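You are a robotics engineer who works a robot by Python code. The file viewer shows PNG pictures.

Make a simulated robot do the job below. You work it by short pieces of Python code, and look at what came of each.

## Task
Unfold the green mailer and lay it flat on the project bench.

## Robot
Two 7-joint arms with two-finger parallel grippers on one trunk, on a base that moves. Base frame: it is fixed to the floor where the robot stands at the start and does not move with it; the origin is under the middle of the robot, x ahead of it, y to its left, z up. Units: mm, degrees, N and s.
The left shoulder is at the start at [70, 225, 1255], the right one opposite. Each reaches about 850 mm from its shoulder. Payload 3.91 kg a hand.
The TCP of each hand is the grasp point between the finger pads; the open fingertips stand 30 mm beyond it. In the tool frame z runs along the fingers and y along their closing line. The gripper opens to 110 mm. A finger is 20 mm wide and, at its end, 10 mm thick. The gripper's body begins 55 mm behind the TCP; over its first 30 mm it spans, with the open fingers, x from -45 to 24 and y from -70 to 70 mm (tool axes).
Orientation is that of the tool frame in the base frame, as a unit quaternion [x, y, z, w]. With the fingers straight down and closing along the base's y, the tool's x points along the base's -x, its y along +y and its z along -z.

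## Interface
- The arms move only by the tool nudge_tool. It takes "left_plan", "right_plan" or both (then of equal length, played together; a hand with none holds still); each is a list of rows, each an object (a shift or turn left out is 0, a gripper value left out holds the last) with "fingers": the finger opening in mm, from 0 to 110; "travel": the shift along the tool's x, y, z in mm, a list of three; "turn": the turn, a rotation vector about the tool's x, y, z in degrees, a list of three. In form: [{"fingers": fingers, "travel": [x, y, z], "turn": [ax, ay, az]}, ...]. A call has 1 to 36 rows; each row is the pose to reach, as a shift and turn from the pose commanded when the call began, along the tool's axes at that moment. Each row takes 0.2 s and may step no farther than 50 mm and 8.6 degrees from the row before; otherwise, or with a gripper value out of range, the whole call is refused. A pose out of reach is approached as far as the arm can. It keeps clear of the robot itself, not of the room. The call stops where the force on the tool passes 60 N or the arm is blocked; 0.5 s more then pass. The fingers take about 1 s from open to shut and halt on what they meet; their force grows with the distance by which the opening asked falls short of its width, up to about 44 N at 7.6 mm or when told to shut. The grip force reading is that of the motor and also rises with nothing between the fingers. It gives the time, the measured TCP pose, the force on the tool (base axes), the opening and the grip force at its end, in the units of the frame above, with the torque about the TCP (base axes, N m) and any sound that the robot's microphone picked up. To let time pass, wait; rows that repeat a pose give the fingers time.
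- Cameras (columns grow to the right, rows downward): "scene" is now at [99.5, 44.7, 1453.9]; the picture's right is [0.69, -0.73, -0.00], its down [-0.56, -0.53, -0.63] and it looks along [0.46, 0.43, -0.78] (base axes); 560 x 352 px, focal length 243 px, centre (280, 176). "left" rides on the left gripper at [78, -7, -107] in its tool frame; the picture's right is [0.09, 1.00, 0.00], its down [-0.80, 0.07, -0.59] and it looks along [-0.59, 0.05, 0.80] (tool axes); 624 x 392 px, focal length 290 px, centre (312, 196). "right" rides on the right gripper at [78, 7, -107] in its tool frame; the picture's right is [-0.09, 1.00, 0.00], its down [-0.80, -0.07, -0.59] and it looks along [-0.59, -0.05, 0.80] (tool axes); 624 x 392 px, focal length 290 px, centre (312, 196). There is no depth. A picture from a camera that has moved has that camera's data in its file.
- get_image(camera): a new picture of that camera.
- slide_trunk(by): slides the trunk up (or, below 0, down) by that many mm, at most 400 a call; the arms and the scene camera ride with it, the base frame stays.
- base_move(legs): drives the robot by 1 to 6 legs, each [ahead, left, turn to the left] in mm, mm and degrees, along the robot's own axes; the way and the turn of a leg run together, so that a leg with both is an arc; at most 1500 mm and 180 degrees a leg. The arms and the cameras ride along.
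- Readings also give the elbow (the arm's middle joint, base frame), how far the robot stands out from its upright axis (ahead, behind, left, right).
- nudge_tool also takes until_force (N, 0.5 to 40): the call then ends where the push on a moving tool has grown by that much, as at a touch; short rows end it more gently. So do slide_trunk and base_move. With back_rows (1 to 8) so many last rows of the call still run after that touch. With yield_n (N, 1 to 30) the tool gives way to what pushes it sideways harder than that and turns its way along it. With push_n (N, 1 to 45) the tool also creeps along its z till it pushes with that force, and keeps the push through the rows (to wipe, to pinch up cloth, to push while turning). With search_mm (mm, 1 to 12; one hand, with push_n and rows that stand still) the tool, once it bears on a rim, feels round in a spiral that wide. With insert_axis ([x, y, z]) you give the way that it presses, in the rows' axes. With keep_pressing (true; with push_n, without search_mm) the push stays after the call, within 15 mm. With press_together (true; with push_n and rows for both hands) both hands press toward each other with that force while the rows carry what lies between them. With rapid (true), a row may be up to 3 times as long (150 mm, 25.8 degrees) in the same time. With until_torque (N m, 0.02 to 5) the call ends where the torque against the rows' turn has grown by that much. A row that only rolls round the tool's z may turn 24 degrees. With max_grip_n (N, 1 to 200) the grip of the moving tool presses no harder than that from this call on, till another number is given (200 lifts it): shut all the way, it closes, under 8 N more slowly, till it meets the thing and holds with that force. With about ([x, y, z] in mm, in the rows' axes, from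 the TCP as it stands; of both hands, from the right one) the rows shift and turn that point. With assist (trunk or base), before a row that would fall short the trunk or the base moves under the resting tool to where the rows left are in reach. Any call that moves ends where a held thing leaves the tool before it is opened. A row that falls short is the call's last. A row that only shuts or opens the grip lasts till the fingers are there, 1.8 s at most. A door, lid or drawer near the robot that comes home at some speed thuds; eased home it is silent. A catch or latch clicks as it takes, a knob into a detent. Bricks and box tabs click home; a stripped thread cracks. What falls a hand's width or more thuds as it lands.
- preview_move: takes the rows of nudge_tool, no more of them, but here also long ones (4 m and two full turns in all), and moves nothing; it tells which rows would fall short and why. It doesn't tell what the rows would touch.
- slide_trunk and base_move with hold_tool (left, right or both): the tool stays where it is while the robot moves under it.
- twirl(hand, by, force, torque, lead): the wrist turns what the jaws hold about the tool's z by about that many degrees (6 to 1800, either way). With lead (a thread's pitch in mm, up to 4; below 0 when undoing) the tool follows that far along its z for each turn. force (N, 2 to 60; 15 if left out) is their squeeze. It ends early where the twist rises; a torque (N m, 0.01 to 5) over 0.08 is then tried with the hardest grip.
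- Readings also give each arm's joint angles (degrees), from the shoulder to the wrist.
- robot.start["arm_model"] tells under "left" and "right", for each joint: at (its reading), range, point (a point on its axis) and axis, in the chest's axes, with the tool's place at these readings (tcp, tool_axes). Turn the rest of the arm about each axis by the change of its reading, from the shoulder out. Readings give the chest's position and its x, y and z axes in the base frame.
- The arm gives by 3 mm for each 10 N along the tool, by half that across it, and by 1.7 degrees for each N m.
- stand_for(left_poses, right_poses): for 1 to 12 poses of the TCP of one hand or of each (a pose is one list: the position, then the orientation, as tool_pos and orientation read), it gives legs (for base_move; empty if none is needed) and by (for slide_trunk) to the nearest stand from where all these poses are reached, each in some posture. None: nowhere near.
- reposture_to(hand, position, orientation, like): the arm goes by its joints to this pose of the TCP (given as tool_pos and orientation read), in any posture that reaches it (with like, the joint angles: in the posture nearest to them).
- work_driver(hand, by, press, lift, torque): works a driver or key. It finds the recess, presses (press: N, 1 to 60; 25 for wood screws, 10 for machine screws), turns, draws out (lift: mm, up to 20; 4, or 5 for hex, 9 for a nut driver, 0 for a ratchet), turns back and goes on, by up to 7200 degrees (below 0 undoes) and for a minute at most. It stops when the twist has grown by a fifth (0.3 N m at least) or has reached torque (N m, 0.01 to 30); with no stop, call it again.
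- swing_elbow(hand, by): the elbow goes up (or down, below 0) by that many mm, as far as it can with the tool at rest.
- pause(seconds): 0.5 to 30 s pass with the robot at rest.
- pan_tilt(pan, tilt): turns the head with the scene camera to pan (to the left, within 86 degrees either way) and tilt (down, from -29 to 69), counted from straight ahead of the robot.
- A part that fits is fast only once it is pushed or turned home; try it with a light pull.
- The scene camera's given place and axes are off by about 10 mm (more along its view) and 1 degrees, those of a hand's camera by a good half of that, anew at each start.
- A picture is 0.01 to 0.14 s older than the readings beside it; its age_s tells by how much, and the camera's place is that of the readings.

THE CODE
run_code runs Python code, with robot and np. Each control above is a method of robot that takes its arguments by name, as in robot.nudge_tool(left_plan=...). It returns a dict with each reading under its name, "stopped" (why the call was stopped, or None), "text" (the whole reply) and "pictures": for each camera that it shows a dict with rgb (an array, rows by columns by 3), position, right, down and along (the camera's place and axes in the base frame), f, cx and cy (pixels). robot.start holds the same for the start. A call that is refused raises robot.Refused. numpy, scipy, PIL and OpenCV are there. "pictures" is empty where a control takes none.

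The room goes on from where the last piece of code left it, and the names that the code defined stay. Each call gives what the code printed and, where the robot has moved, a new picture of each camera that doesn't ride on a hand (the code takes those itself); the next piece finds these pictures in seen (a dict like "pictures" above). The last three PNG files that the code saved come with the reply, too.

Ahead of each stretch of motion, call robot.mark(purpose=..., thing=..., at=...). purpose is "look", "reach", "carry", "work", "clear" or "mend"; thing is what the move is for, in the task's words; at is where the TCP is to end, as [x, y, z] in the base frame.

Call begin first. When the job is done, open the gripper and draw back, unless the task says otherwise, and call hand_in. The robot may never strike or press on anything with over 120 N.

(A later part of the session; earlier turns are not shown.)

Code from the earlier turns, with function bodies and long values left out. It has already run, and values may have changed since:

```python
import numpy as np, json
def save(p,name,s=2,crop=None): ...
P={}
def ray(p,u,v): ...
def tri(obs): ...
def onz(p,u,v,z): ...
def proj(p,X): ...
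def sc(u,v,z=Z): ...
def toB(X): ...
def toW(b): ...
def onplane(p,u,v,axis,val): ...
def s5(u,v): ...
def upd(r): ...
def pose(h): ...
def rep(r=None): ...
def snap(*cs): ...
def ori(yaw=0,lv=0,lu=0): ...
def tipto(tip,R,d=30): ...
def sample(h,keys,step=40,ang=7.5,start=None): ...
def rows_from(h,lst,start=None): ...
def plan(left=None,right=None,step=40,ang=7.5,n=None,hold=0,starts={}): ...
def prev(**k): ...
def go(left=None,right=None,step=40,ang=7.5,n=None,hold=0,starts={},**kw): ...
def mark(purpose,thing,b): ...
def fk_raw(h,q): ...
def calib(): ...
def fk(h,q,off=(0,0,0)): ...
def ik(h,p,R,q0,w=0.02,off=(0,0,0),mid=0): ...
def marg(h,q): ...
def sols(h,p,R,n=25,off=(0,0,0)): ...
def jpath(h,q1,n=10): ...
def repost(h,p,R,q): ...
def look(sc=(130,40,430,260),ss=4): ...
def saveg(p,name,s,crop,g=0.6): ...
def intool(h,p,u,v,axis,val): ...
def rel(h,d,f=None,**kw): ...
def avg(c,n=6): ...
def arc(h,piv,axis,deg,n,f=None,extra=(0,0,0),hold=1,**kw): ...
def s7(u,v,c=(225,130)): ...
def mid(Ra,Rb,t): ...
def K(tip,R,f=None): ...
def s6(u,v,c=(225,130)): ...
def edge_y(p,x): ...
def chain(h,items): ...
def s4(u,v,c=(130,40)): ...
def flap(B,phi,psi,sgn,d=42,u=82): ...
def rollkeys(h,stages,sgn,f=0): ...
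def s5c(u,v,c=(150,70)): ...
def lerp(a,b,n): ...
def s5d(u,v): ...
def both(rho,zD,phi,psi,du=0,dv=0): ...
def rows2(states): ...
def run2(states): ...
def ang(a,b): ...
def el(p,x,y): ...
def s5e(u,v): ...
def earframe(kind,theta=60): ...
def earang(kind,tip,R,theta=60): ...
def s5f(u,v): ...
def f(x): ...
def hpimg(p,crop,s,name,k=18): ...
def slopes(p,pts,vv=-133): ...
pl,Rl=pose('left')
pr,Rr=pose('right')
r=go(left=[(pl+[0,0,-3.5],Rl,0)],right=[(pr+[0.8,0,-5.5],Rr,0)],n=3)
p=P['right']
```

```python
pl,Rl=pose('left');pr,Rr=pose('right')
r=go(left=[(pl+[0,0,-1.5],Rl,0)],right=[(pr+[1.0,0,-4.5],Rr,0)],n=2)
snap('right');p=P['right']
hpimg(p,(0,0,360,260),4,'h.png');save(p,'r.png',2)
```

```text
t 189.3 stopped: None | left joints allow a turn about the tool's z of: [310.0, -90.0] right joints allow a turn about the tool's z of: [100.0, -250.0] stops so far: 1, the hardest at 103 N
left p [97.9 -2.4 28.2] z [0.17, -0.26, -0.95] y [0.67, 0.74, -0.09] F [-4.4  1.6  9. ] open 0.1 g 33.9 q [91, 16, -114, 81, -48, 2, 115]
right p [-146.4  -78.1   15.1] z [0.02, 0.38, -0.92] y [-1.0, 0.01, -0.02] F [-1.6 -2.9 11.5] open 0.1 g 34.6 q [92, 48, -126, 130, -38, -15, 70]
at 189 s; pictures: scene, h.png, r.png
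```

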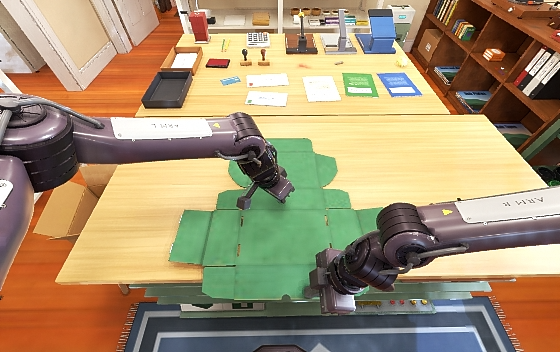

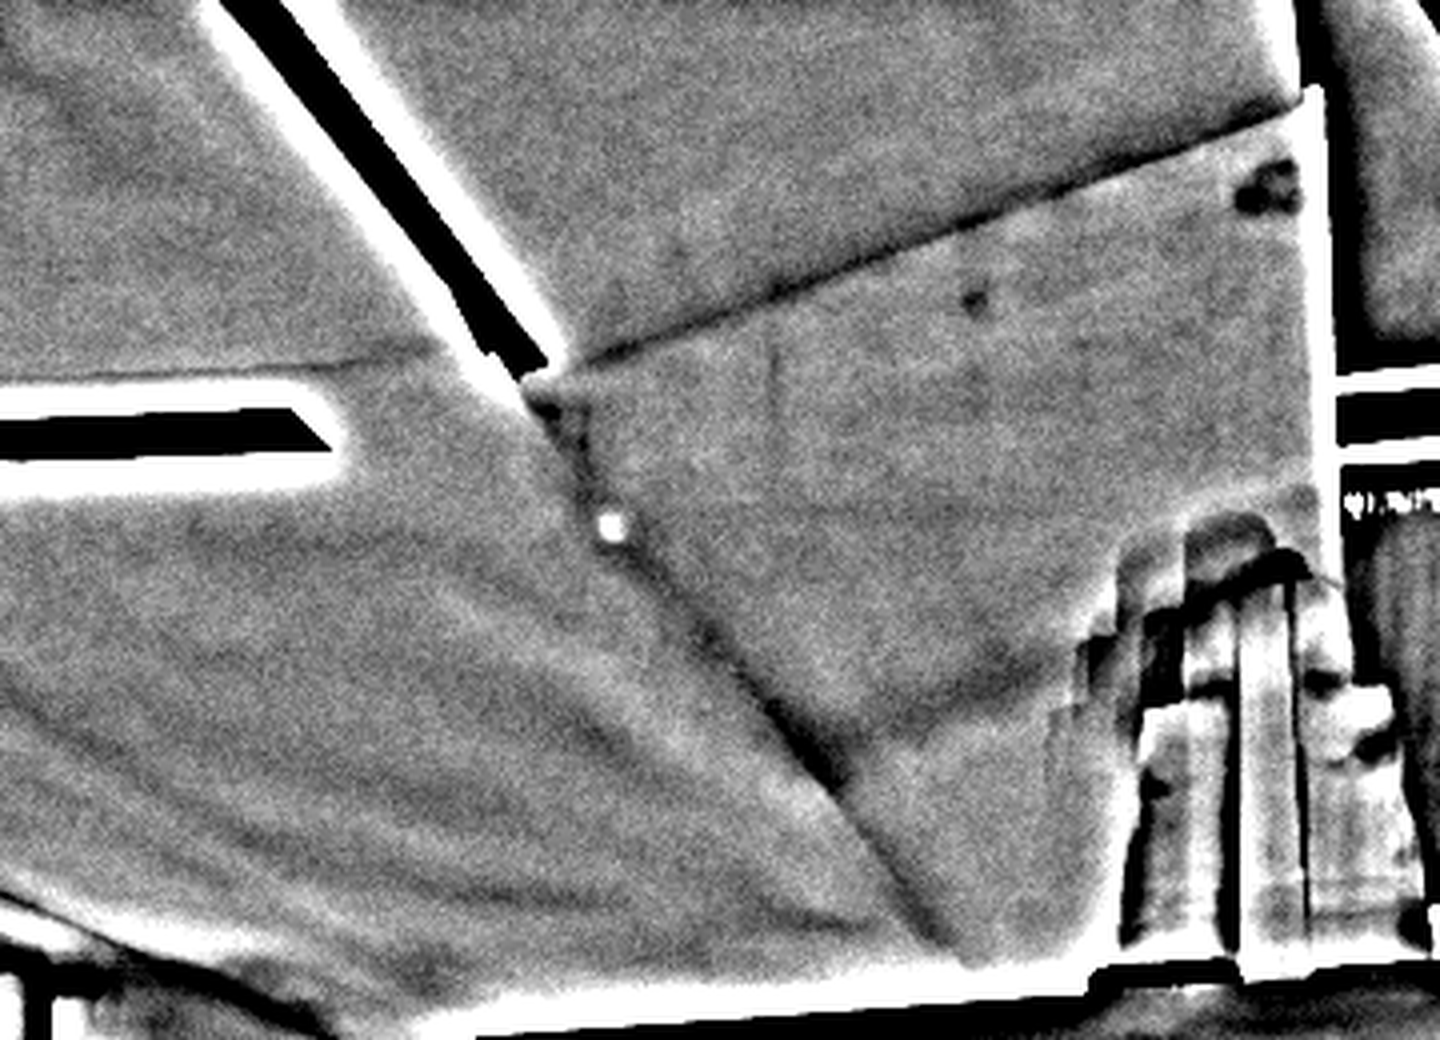

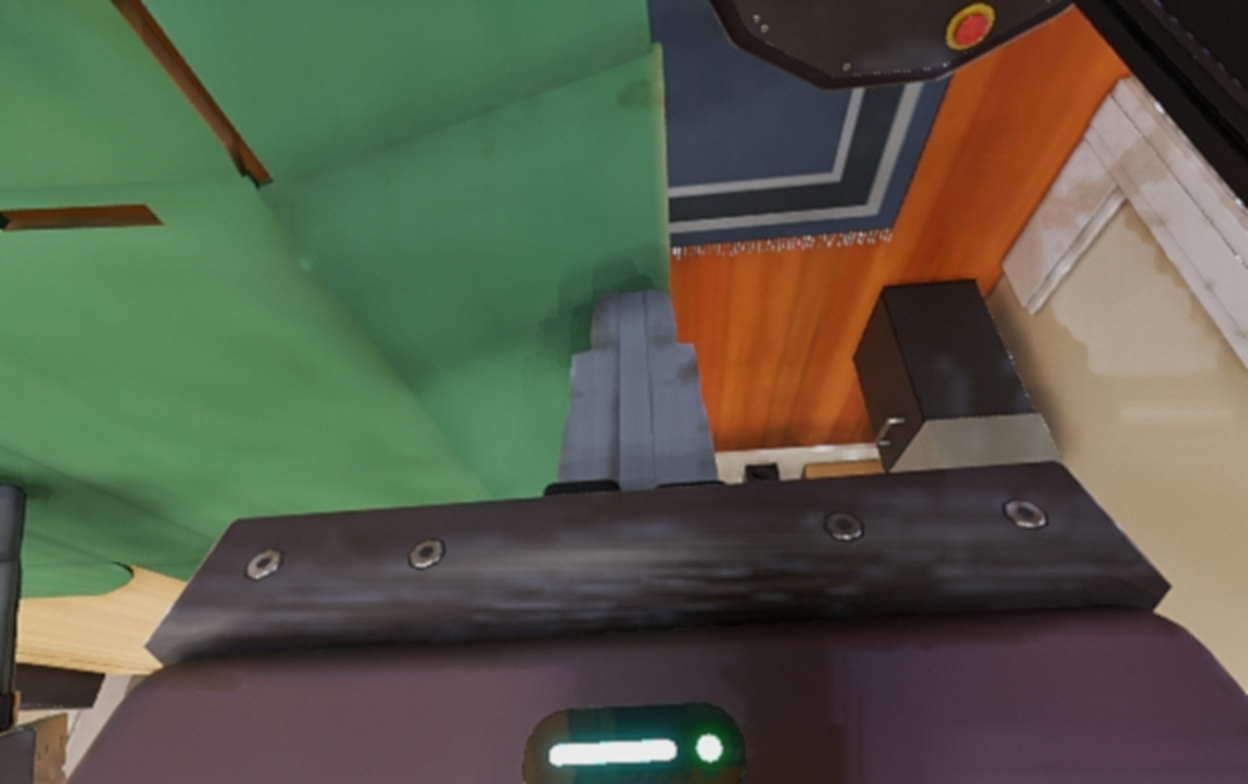

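```python
slopes(p,[(30,381),(420,358),(595,362),(1295,102)])
RB=ori(-40,15,-10)
pl,Rl=pose('left')
prev(left=[(pl+[85,0,0],Rl,0)],step=15)
```

```text
[[-46.9, -133.0, 0.7], [-82.6, -133.0, 2.0], [-98.5, -133.0, 4.4], [-156.8, -133.0, -24.0]]
floor slope 2.1 wall slope -26.0 crease -28.1
every row is in reach
at 189 s; pictures: scene
```

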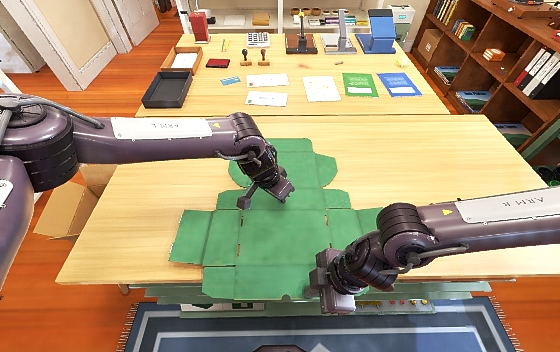

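```python
pr,Rr=pose('right')
mark('clear','front wall of the green mailer',pr+[0,-6,50])
r=go(right=[(pr+[-2,0,14],Rr,0),(pr+[0,-6,50],Rr,0)],step=12)
snap('right');p=P['right']
hpimg(p,(0,0,360,260),4,'h.png');save(p,'r.png',2)
```

```text
t 190.7 stopped: None | right joints allow a turn about the tool's z of: [100.0, -250.0] stops so far: 1, the hardest at 103 N
left p [99.1 -2.7 27.5] z [0.17, -0.26, -0.95] y [0.67, 0.74, -0.09] F [-4.6  2.1  9.7] open 0.1 g 34.1 q [91, 16, -114, 81, -48, 2, 115]
right p [-146.5  -82.4   60.3] z [0.01, 0.38, -0.92] y [-1.0, -0.0, -0.01] F [-0.2 -0.   0.2] open 0.1 g 34.5 q [98, 52, -122, 136, -45, -10, 75]
at 191 s; pictures: scene, h.png, r.png
```

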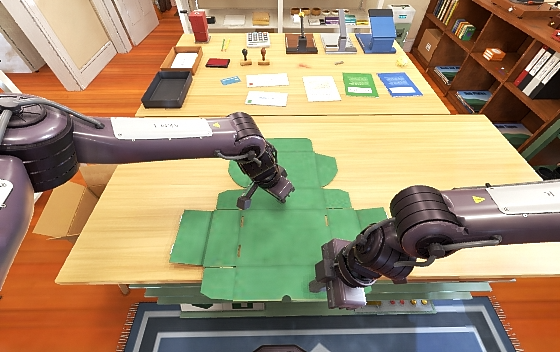

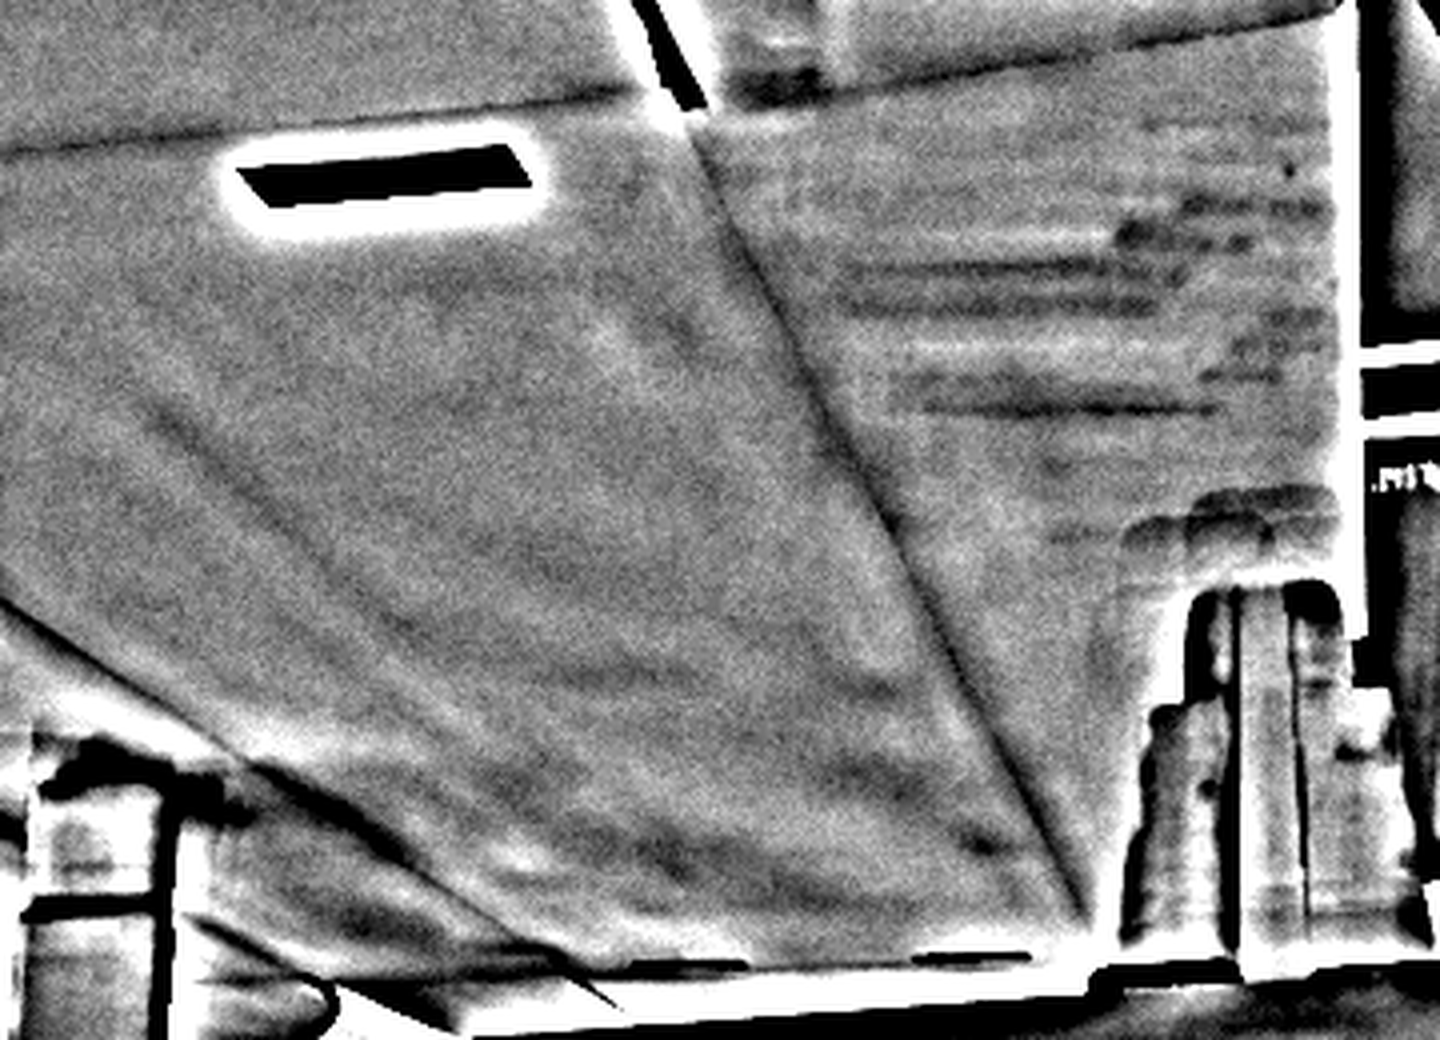

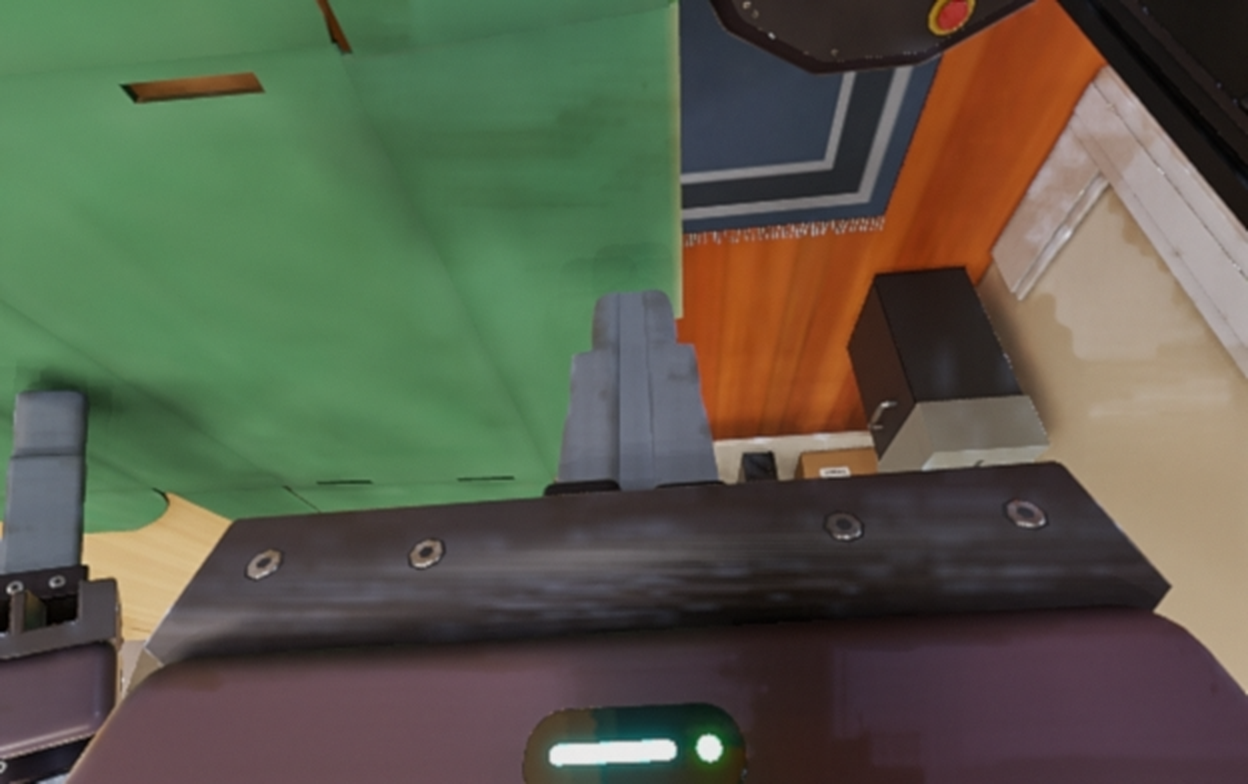

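```python
slopes(p,[(20,151),(610,92),(860,90),(1325,13)])
print('cam',toB(p['position']).round(1))
snap('scene');save(P['scene'],'s.png',4,(130,120,430,320))
```

```text
[[-12.2, -133.0, -2.9], [-81.6, -133.0, -2.5], [-110.4, -133.0, 2.3], [-159.8, -133.0, -3.6]]
floor slope 0.3 wall slope -6.8 crease -7.1
cam [-154.1 -196.8  129.2]
at 191 s; pictures: s.png
```

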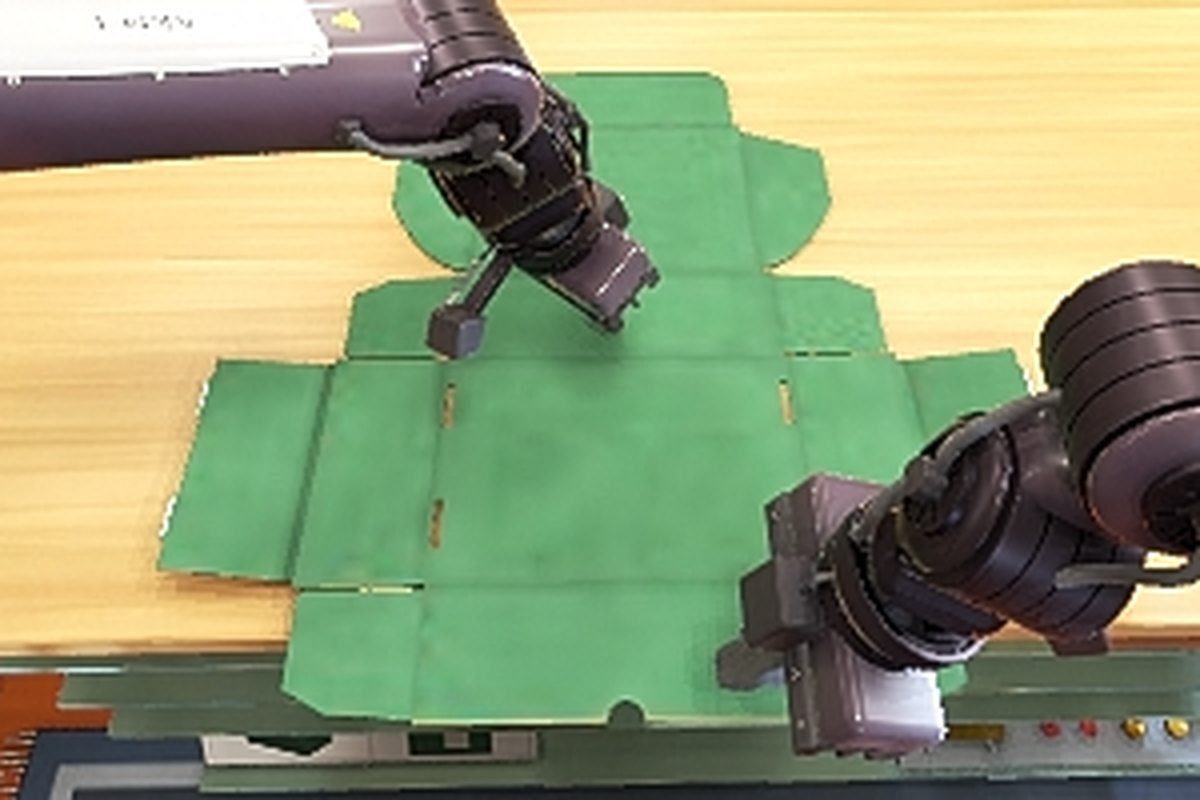

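```python
pl,Rl=pose('left')
mark('carry','green mailer',pl+[86,0,0])
r=go(left=[(pl+[86,0,0],Rl,0)],step=10)
snap('right','left','scene');save(P['right'],'r.png',2);save(P['left'],'l.png',2);save(P['scene'],'s.png',4,(130,100,430,320))
```

```text
t 192.9 stopped: None | left joints allow a turn about the tool's z of: [300.0, -160.0] stops so far: 1, the hardest at 103 N
left p [183.9  -1.8  26.9] z [0.16, -0.27, -0.95] y [0.67, 0.74, -0.09] F [-4.6  1.4  9.6] open 0.1 g 33.8 q [88, 5, -116, 53, -49, 15, 104]
right p [-146.4  -82.1   60.6] z [0.01, 0.38, -0.92] y [-1.0, -0.0, -0.01] F [-0.6  0.2 -0.1] open 0.1 g 33.9 q [98, 52, -122, 136, -45, -10, 75]
at 193 s; pictures: scene, r.png, l.png, s.png
```

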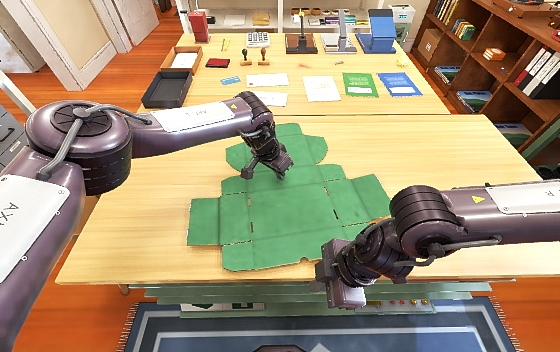

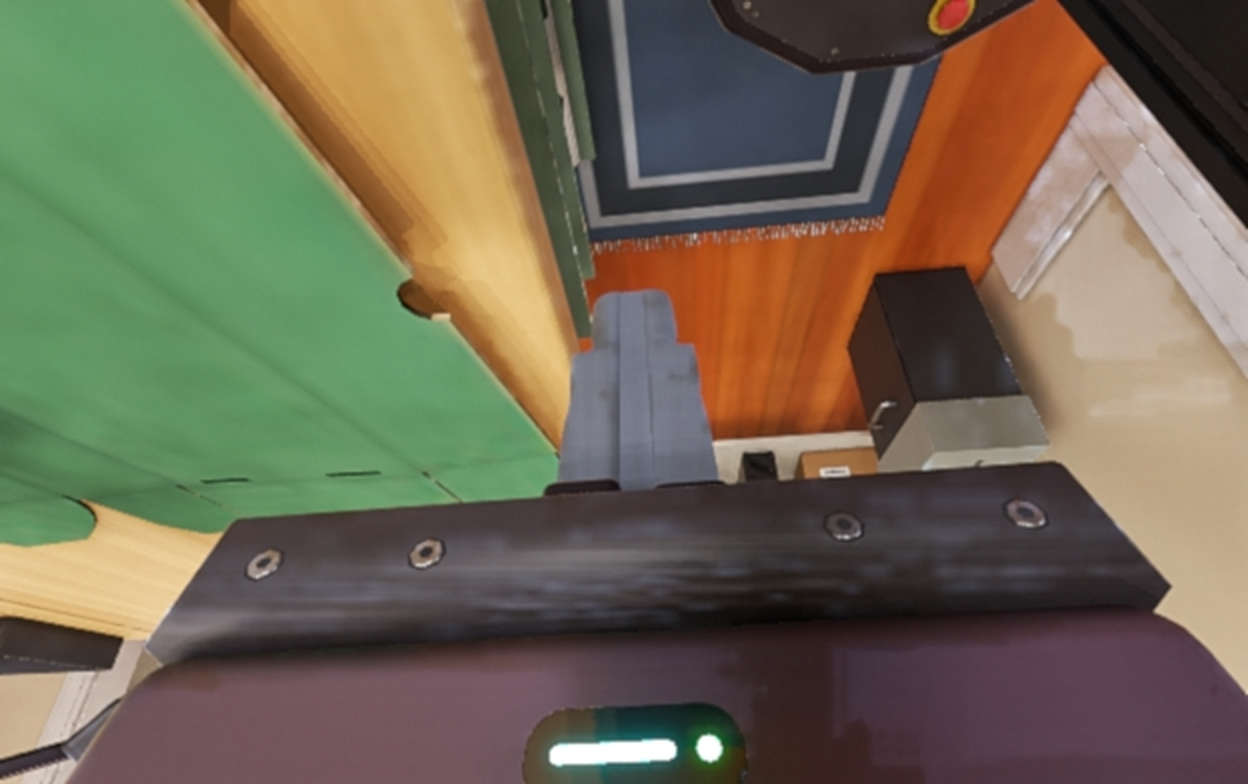

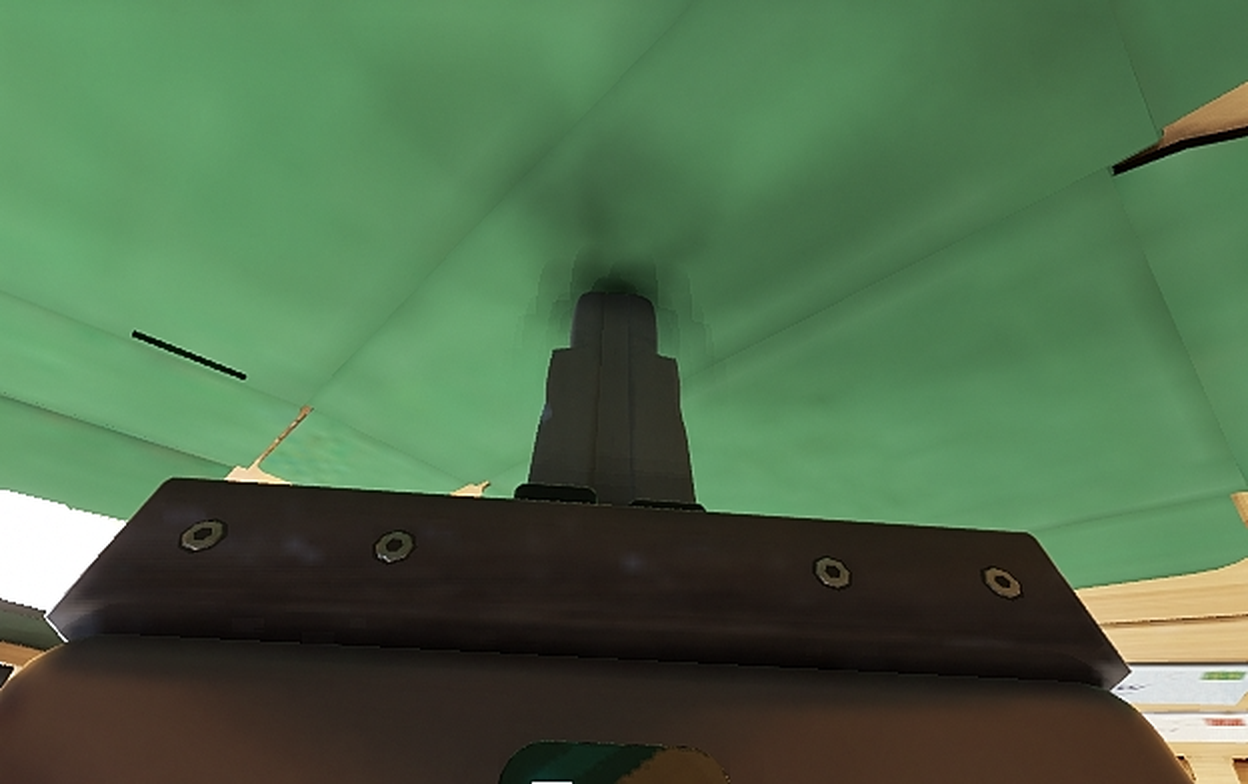

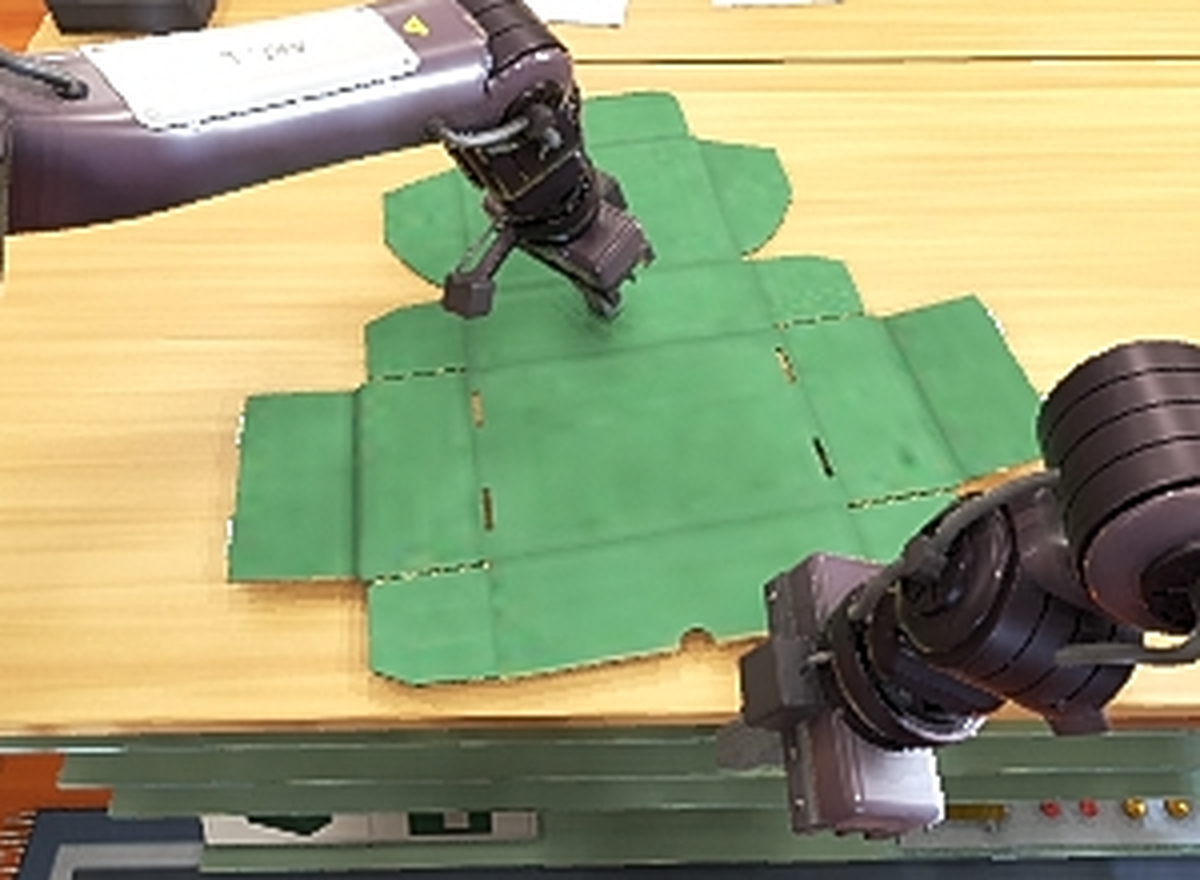

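```python
a=avg('scene',6); b=avg('right',4)
S1=P['scene'] if a is None else a; R1=P['right'] if b is None else b
save(S1,'s.png',8,(200,200,350,290)); save(R1,'r.png',4,(60,0,330,260))
```

```text
at 193 s; pictures: s.png, r.png
```

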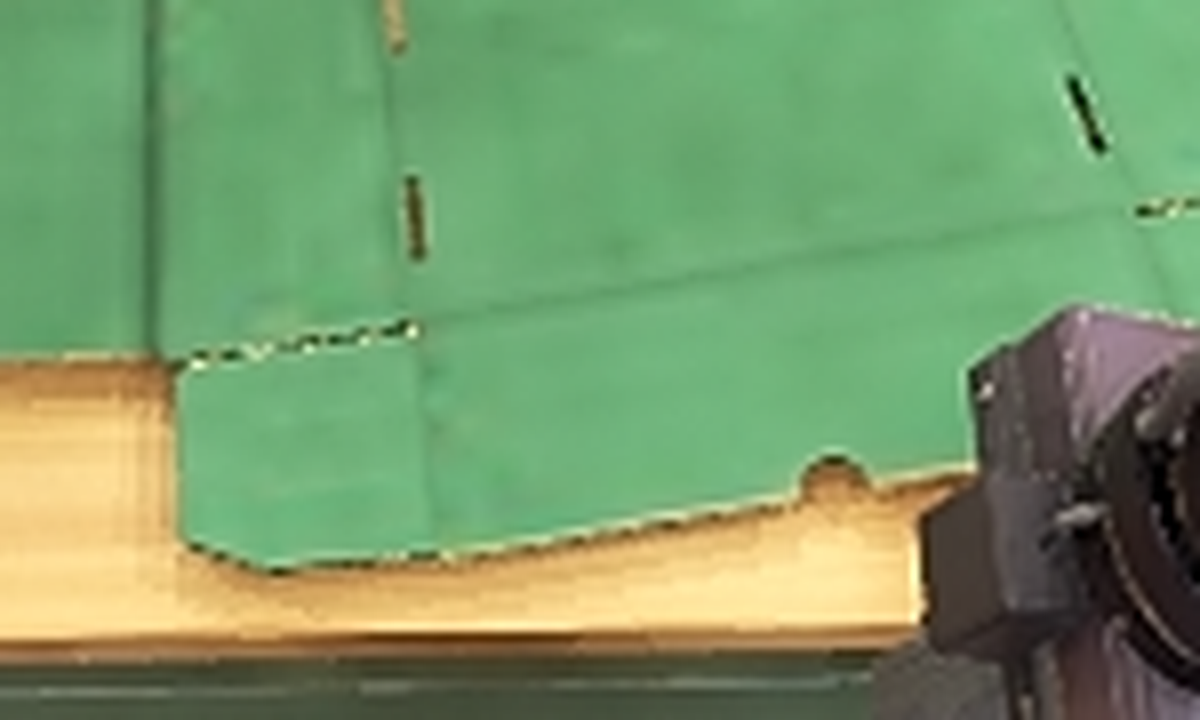

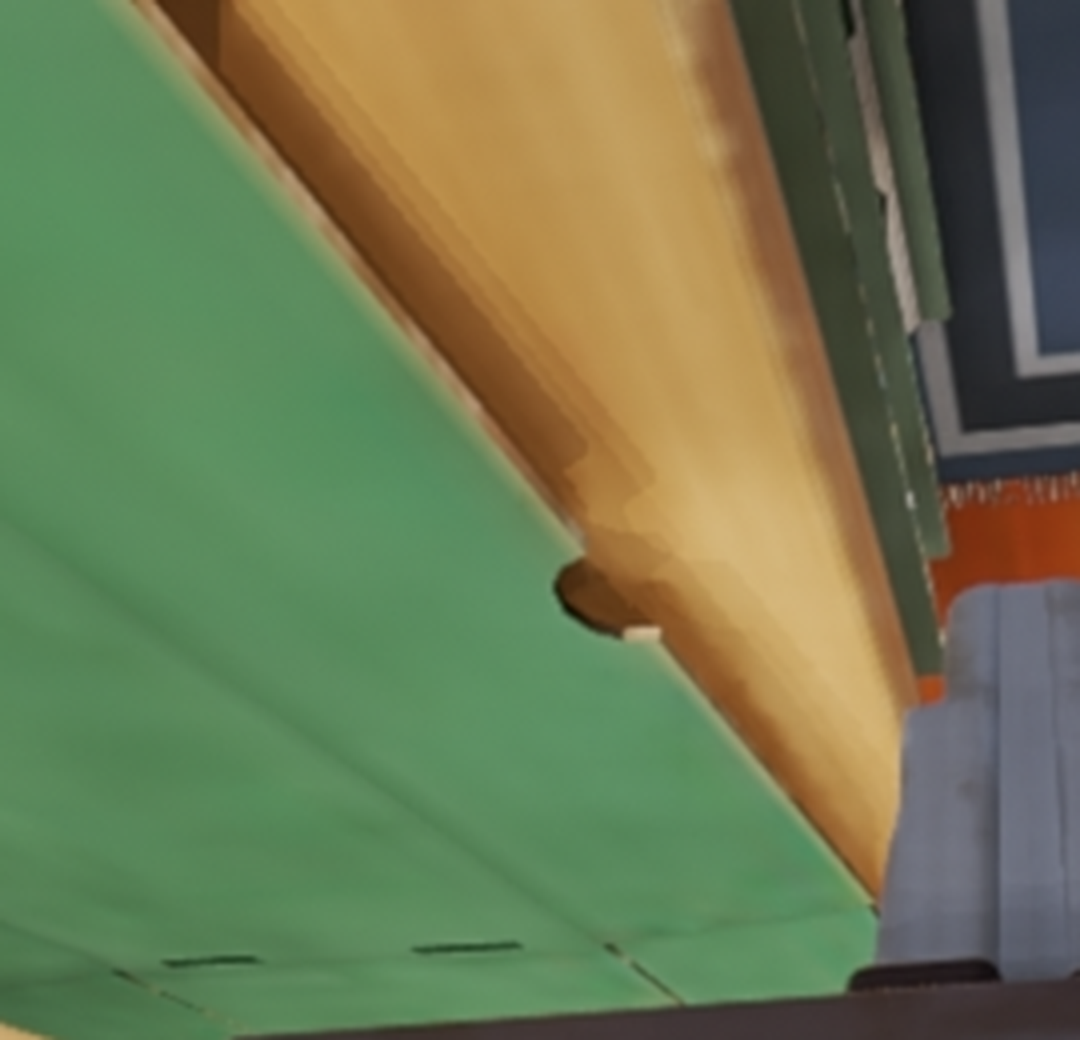

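```python
def sp(x,y): return (S1,200+x/8,200+y/8)
def rp(x,y): return (R1,60+x/4,y/4)
for nm,a,b in [('notchR',sp(872,484),rp(583,553)),('notchL',sp(800,497),rp(660,640)),('FL corner wall',sp(440,552),rp(872,905)),('gapL',sp(418,326),rp(608,945)),('slotLf front',sp(418,260),rp(520,945)),('slotLf back',sp(411,177),rp(415,950))]:
    x,e=tri([a,b]);print(nm,toB(x).round(1),e)
print(toB(S1['position']))
```

```text
notchR [-84.2 -70.2   7.4] [2.6, 2.6]
notchL [-88.2 -48.1   7. ] [2.5, 2.5]
FL corner wall [-104.1   59.6    6.3] [2.8, 2.8]
gapL [-33.6  70.7   8.2] [2.8, 2.8]
slotLf front [-9.4 72.5  5.9] [3.0, 3.0]
slotLf back [22.3 77.4  3.6] [2.8, 2.8]
[-307.2   -0.4  589.6]
at 193 s; pictures: none, as the robot has not moved
```

```python
pl,Rl=pose('left');pr,Rr=pose('right')
KL=[(pl+[-3,0,12],Rl,0),(pl+[-15,20,70],Rl,15),(np.array([50,210,200.]),ori(-50,20,-10),60)]
KR=[(pr+[5,-10,15],Rr,5),(pr+[40,-80,80],Rr,25),(np.array([20,-310,190.]),ori(80,-22),60)]
prev(left=KL,right=KR,step=28)
pl_=plan(KL,KR,28);print(len(pl_['left_plan']));print(pl_['left_plan'][:3])
```

```text
every row is in reach
12
[{'fingers': 3.5, 'travel': [-0.54, -2.74, -26.41], 'turn': [0.0, 0.0, 0.0]}, {'fingers': 10.0, 'travel': [1.09, -2.1, -53.27], 'turn': [0.0, 0.0, 0.0]}, {'fingers': 16.1, 'travel': [6.5, -0.37, -78.26], 'turn': [0.074, -0.08, 0.233]}]
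at 193 s; pictures: scene
```

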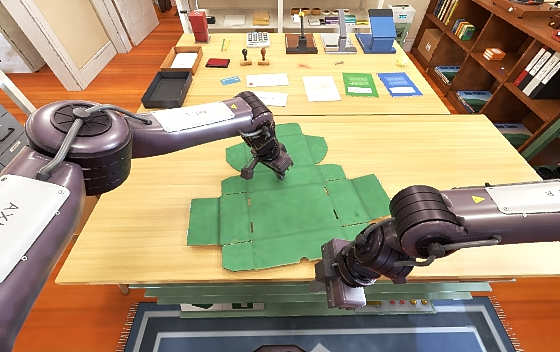

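```python
mark('clear','green mailer',pl+[-8,8,45])
r=go(left=[(pl+[-3,0,12],Rl,0),(pl+[-8,8,45],Rl,8)],right=[(pr+[5,-10,15],Rr,5),(pr+[20,-40,45],Rr,12)],n=5)
S2=avg('scene',4);snap('left','right');save(S2,'s.png',4,(130,100,430,320));save(P['right'],'r.png',2);save(P['left'],'l.png',2)
```

```text
t 195.3 stopped: None | left joints allow a turn about the tool's z of: [300.0, -140.0] right joints allow a turn about the tool's z of: [100.0, -250.0] stops so far: 1, the hardest at 103 N
left p [178.8   5.   67. ] z [0.17, -0.26, -0.95] y [0.67, 0.74, -0.08] F [-0.5  0.5  0.2] open 7.9 g 0.1 q [94, 10, -114, 62, -52, 14, 107]
right p [-124.1 -122.9  106.9] z [0.01, 0.39, -0.92] y [-1.0, 0.0, -0.01] F [ 0.1 -0.2  0.2] open 11.8 g 0.1 q [108, 62, -121, 138, -52, 0, 72]
at 195 s; pictures: scene, s.png, r.png, l.png
```

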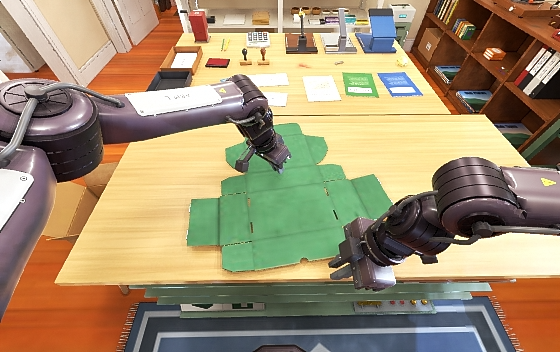

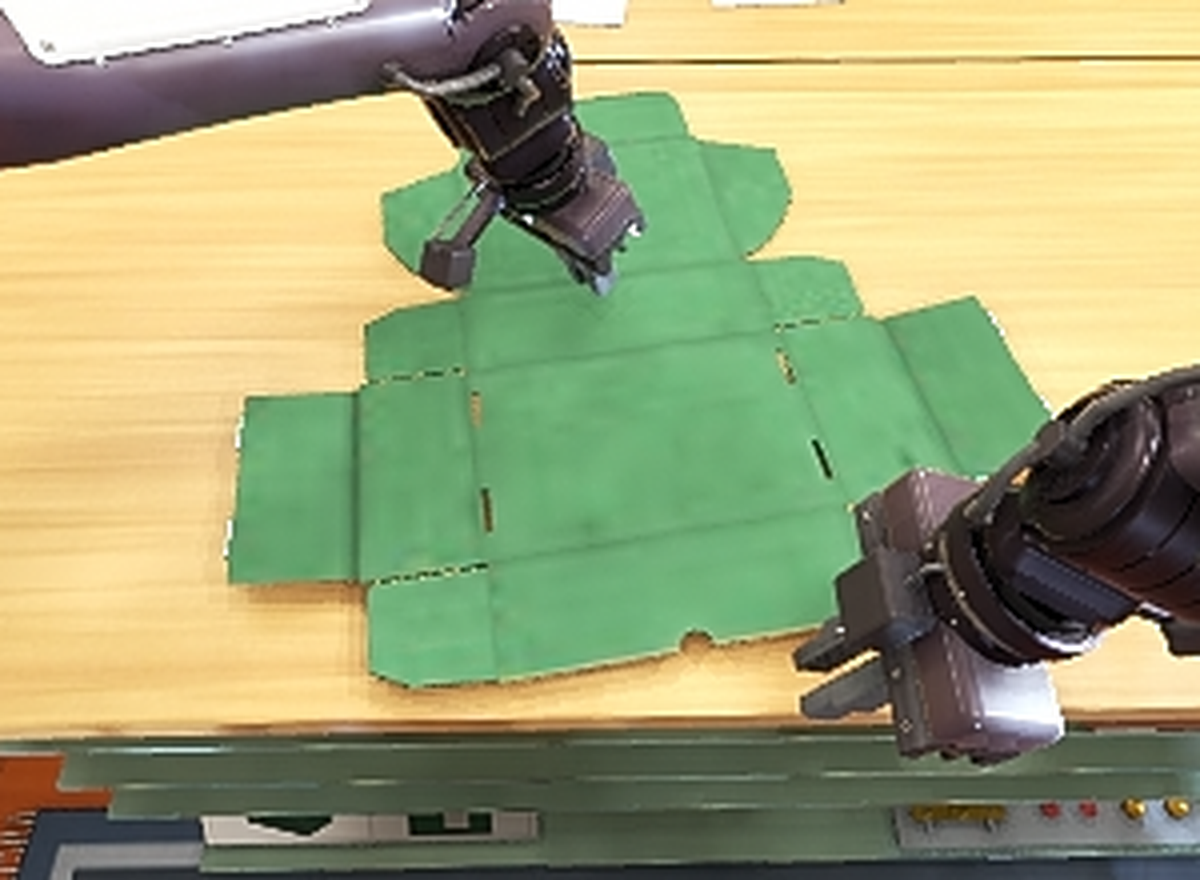

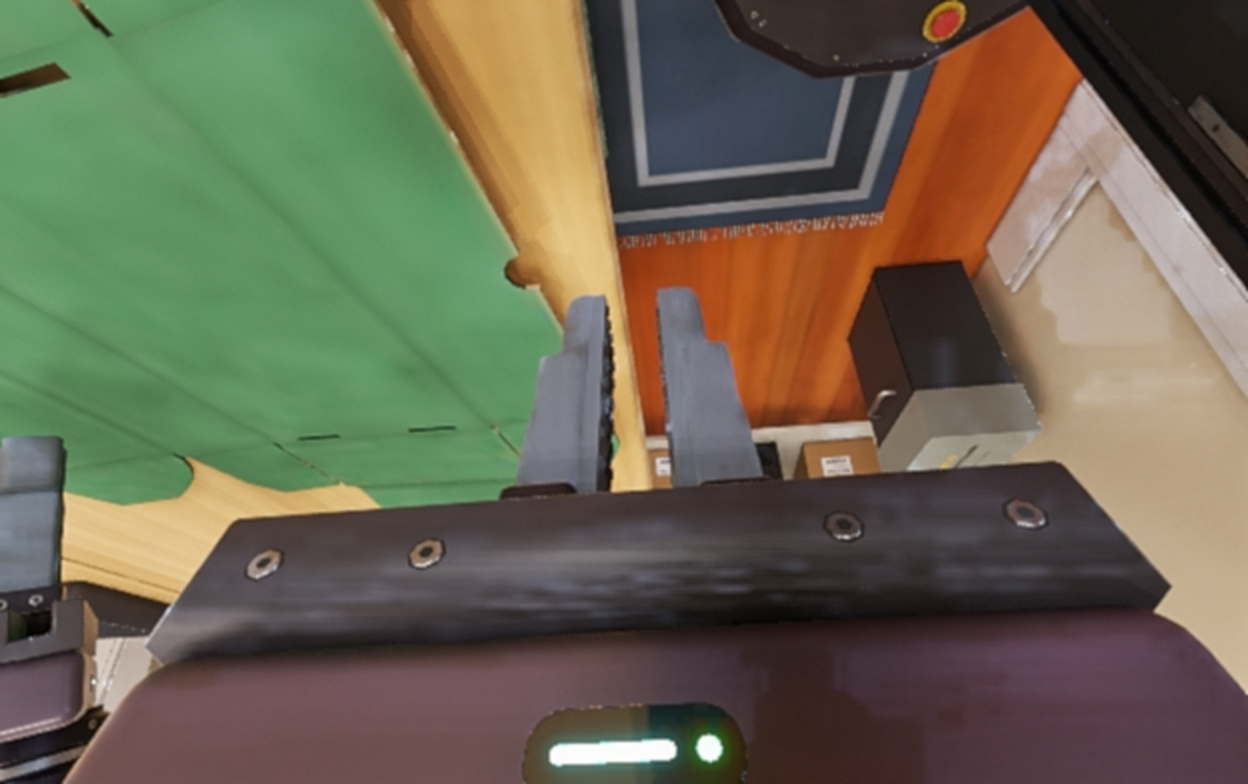

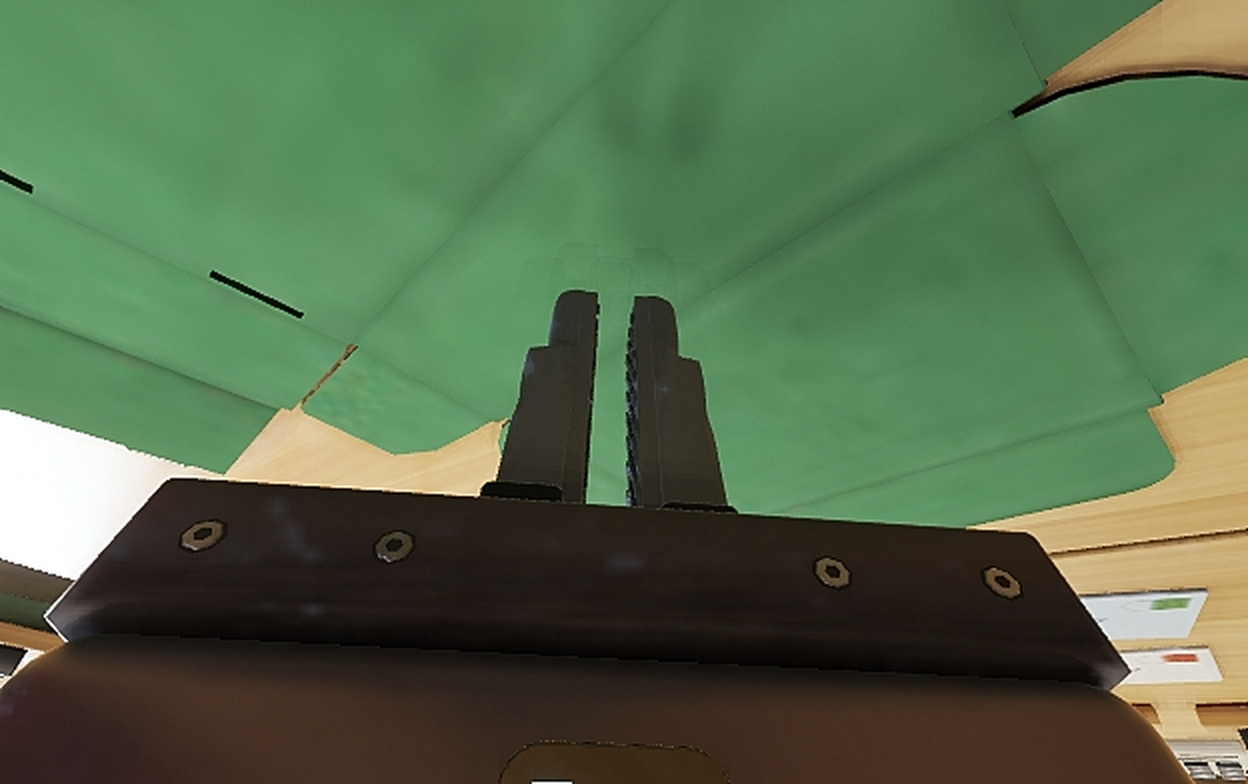

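```python
L2=P['left'];R2=P['right']
KL=[(np.array([130,70,125.]),ori(-43,16,-10),30),(np.array([40,210,200.]),ori(-55,20,-10),70)]
KR=[(np.array([-80,-200,150.]),ori(87,-22),35),(np.array([30,-310,200.]),ori(80,-22),70)]
mark('clear','green mailer',KL[-1][0])
r=go(left=KL,right=KR,step=35)
S3=avg('scene',6);L3=avg('left',4);R3=avg('right',4);save(S3,'s.png',4,(150,100,430,300));save(R3,'r.png',2);save(L3,'l.png',2)
```

```text
t 197.7 stopped: None | left joints allow a turn about the tool's z of: [260.0, -90.0] right joints allow a turn about the tool's z of: [130.0, -220.0] stops so far: 1, the hardest at 103 N
left p [ 39.7 212.6 198.6] z [0.16, -0.34, -0.93] y [0.84, 0.54, -0.06] F [0.9 0.5 0.5] open 70.1 g 0.0 q [116, 62, -113, 111, -64, 18, 86]
right p [  27.4 -311.   199.4] z [0.0, 0.37, -0.93] y [-0.98, 0.16, 0.06] F [-0.7 -1.6  0.6] open 69.3 g 0.2 q [121, 67, -118, 99, -76, 30, 43]
at 198 s; pictures: scene, s.png, r.png, l.png
```

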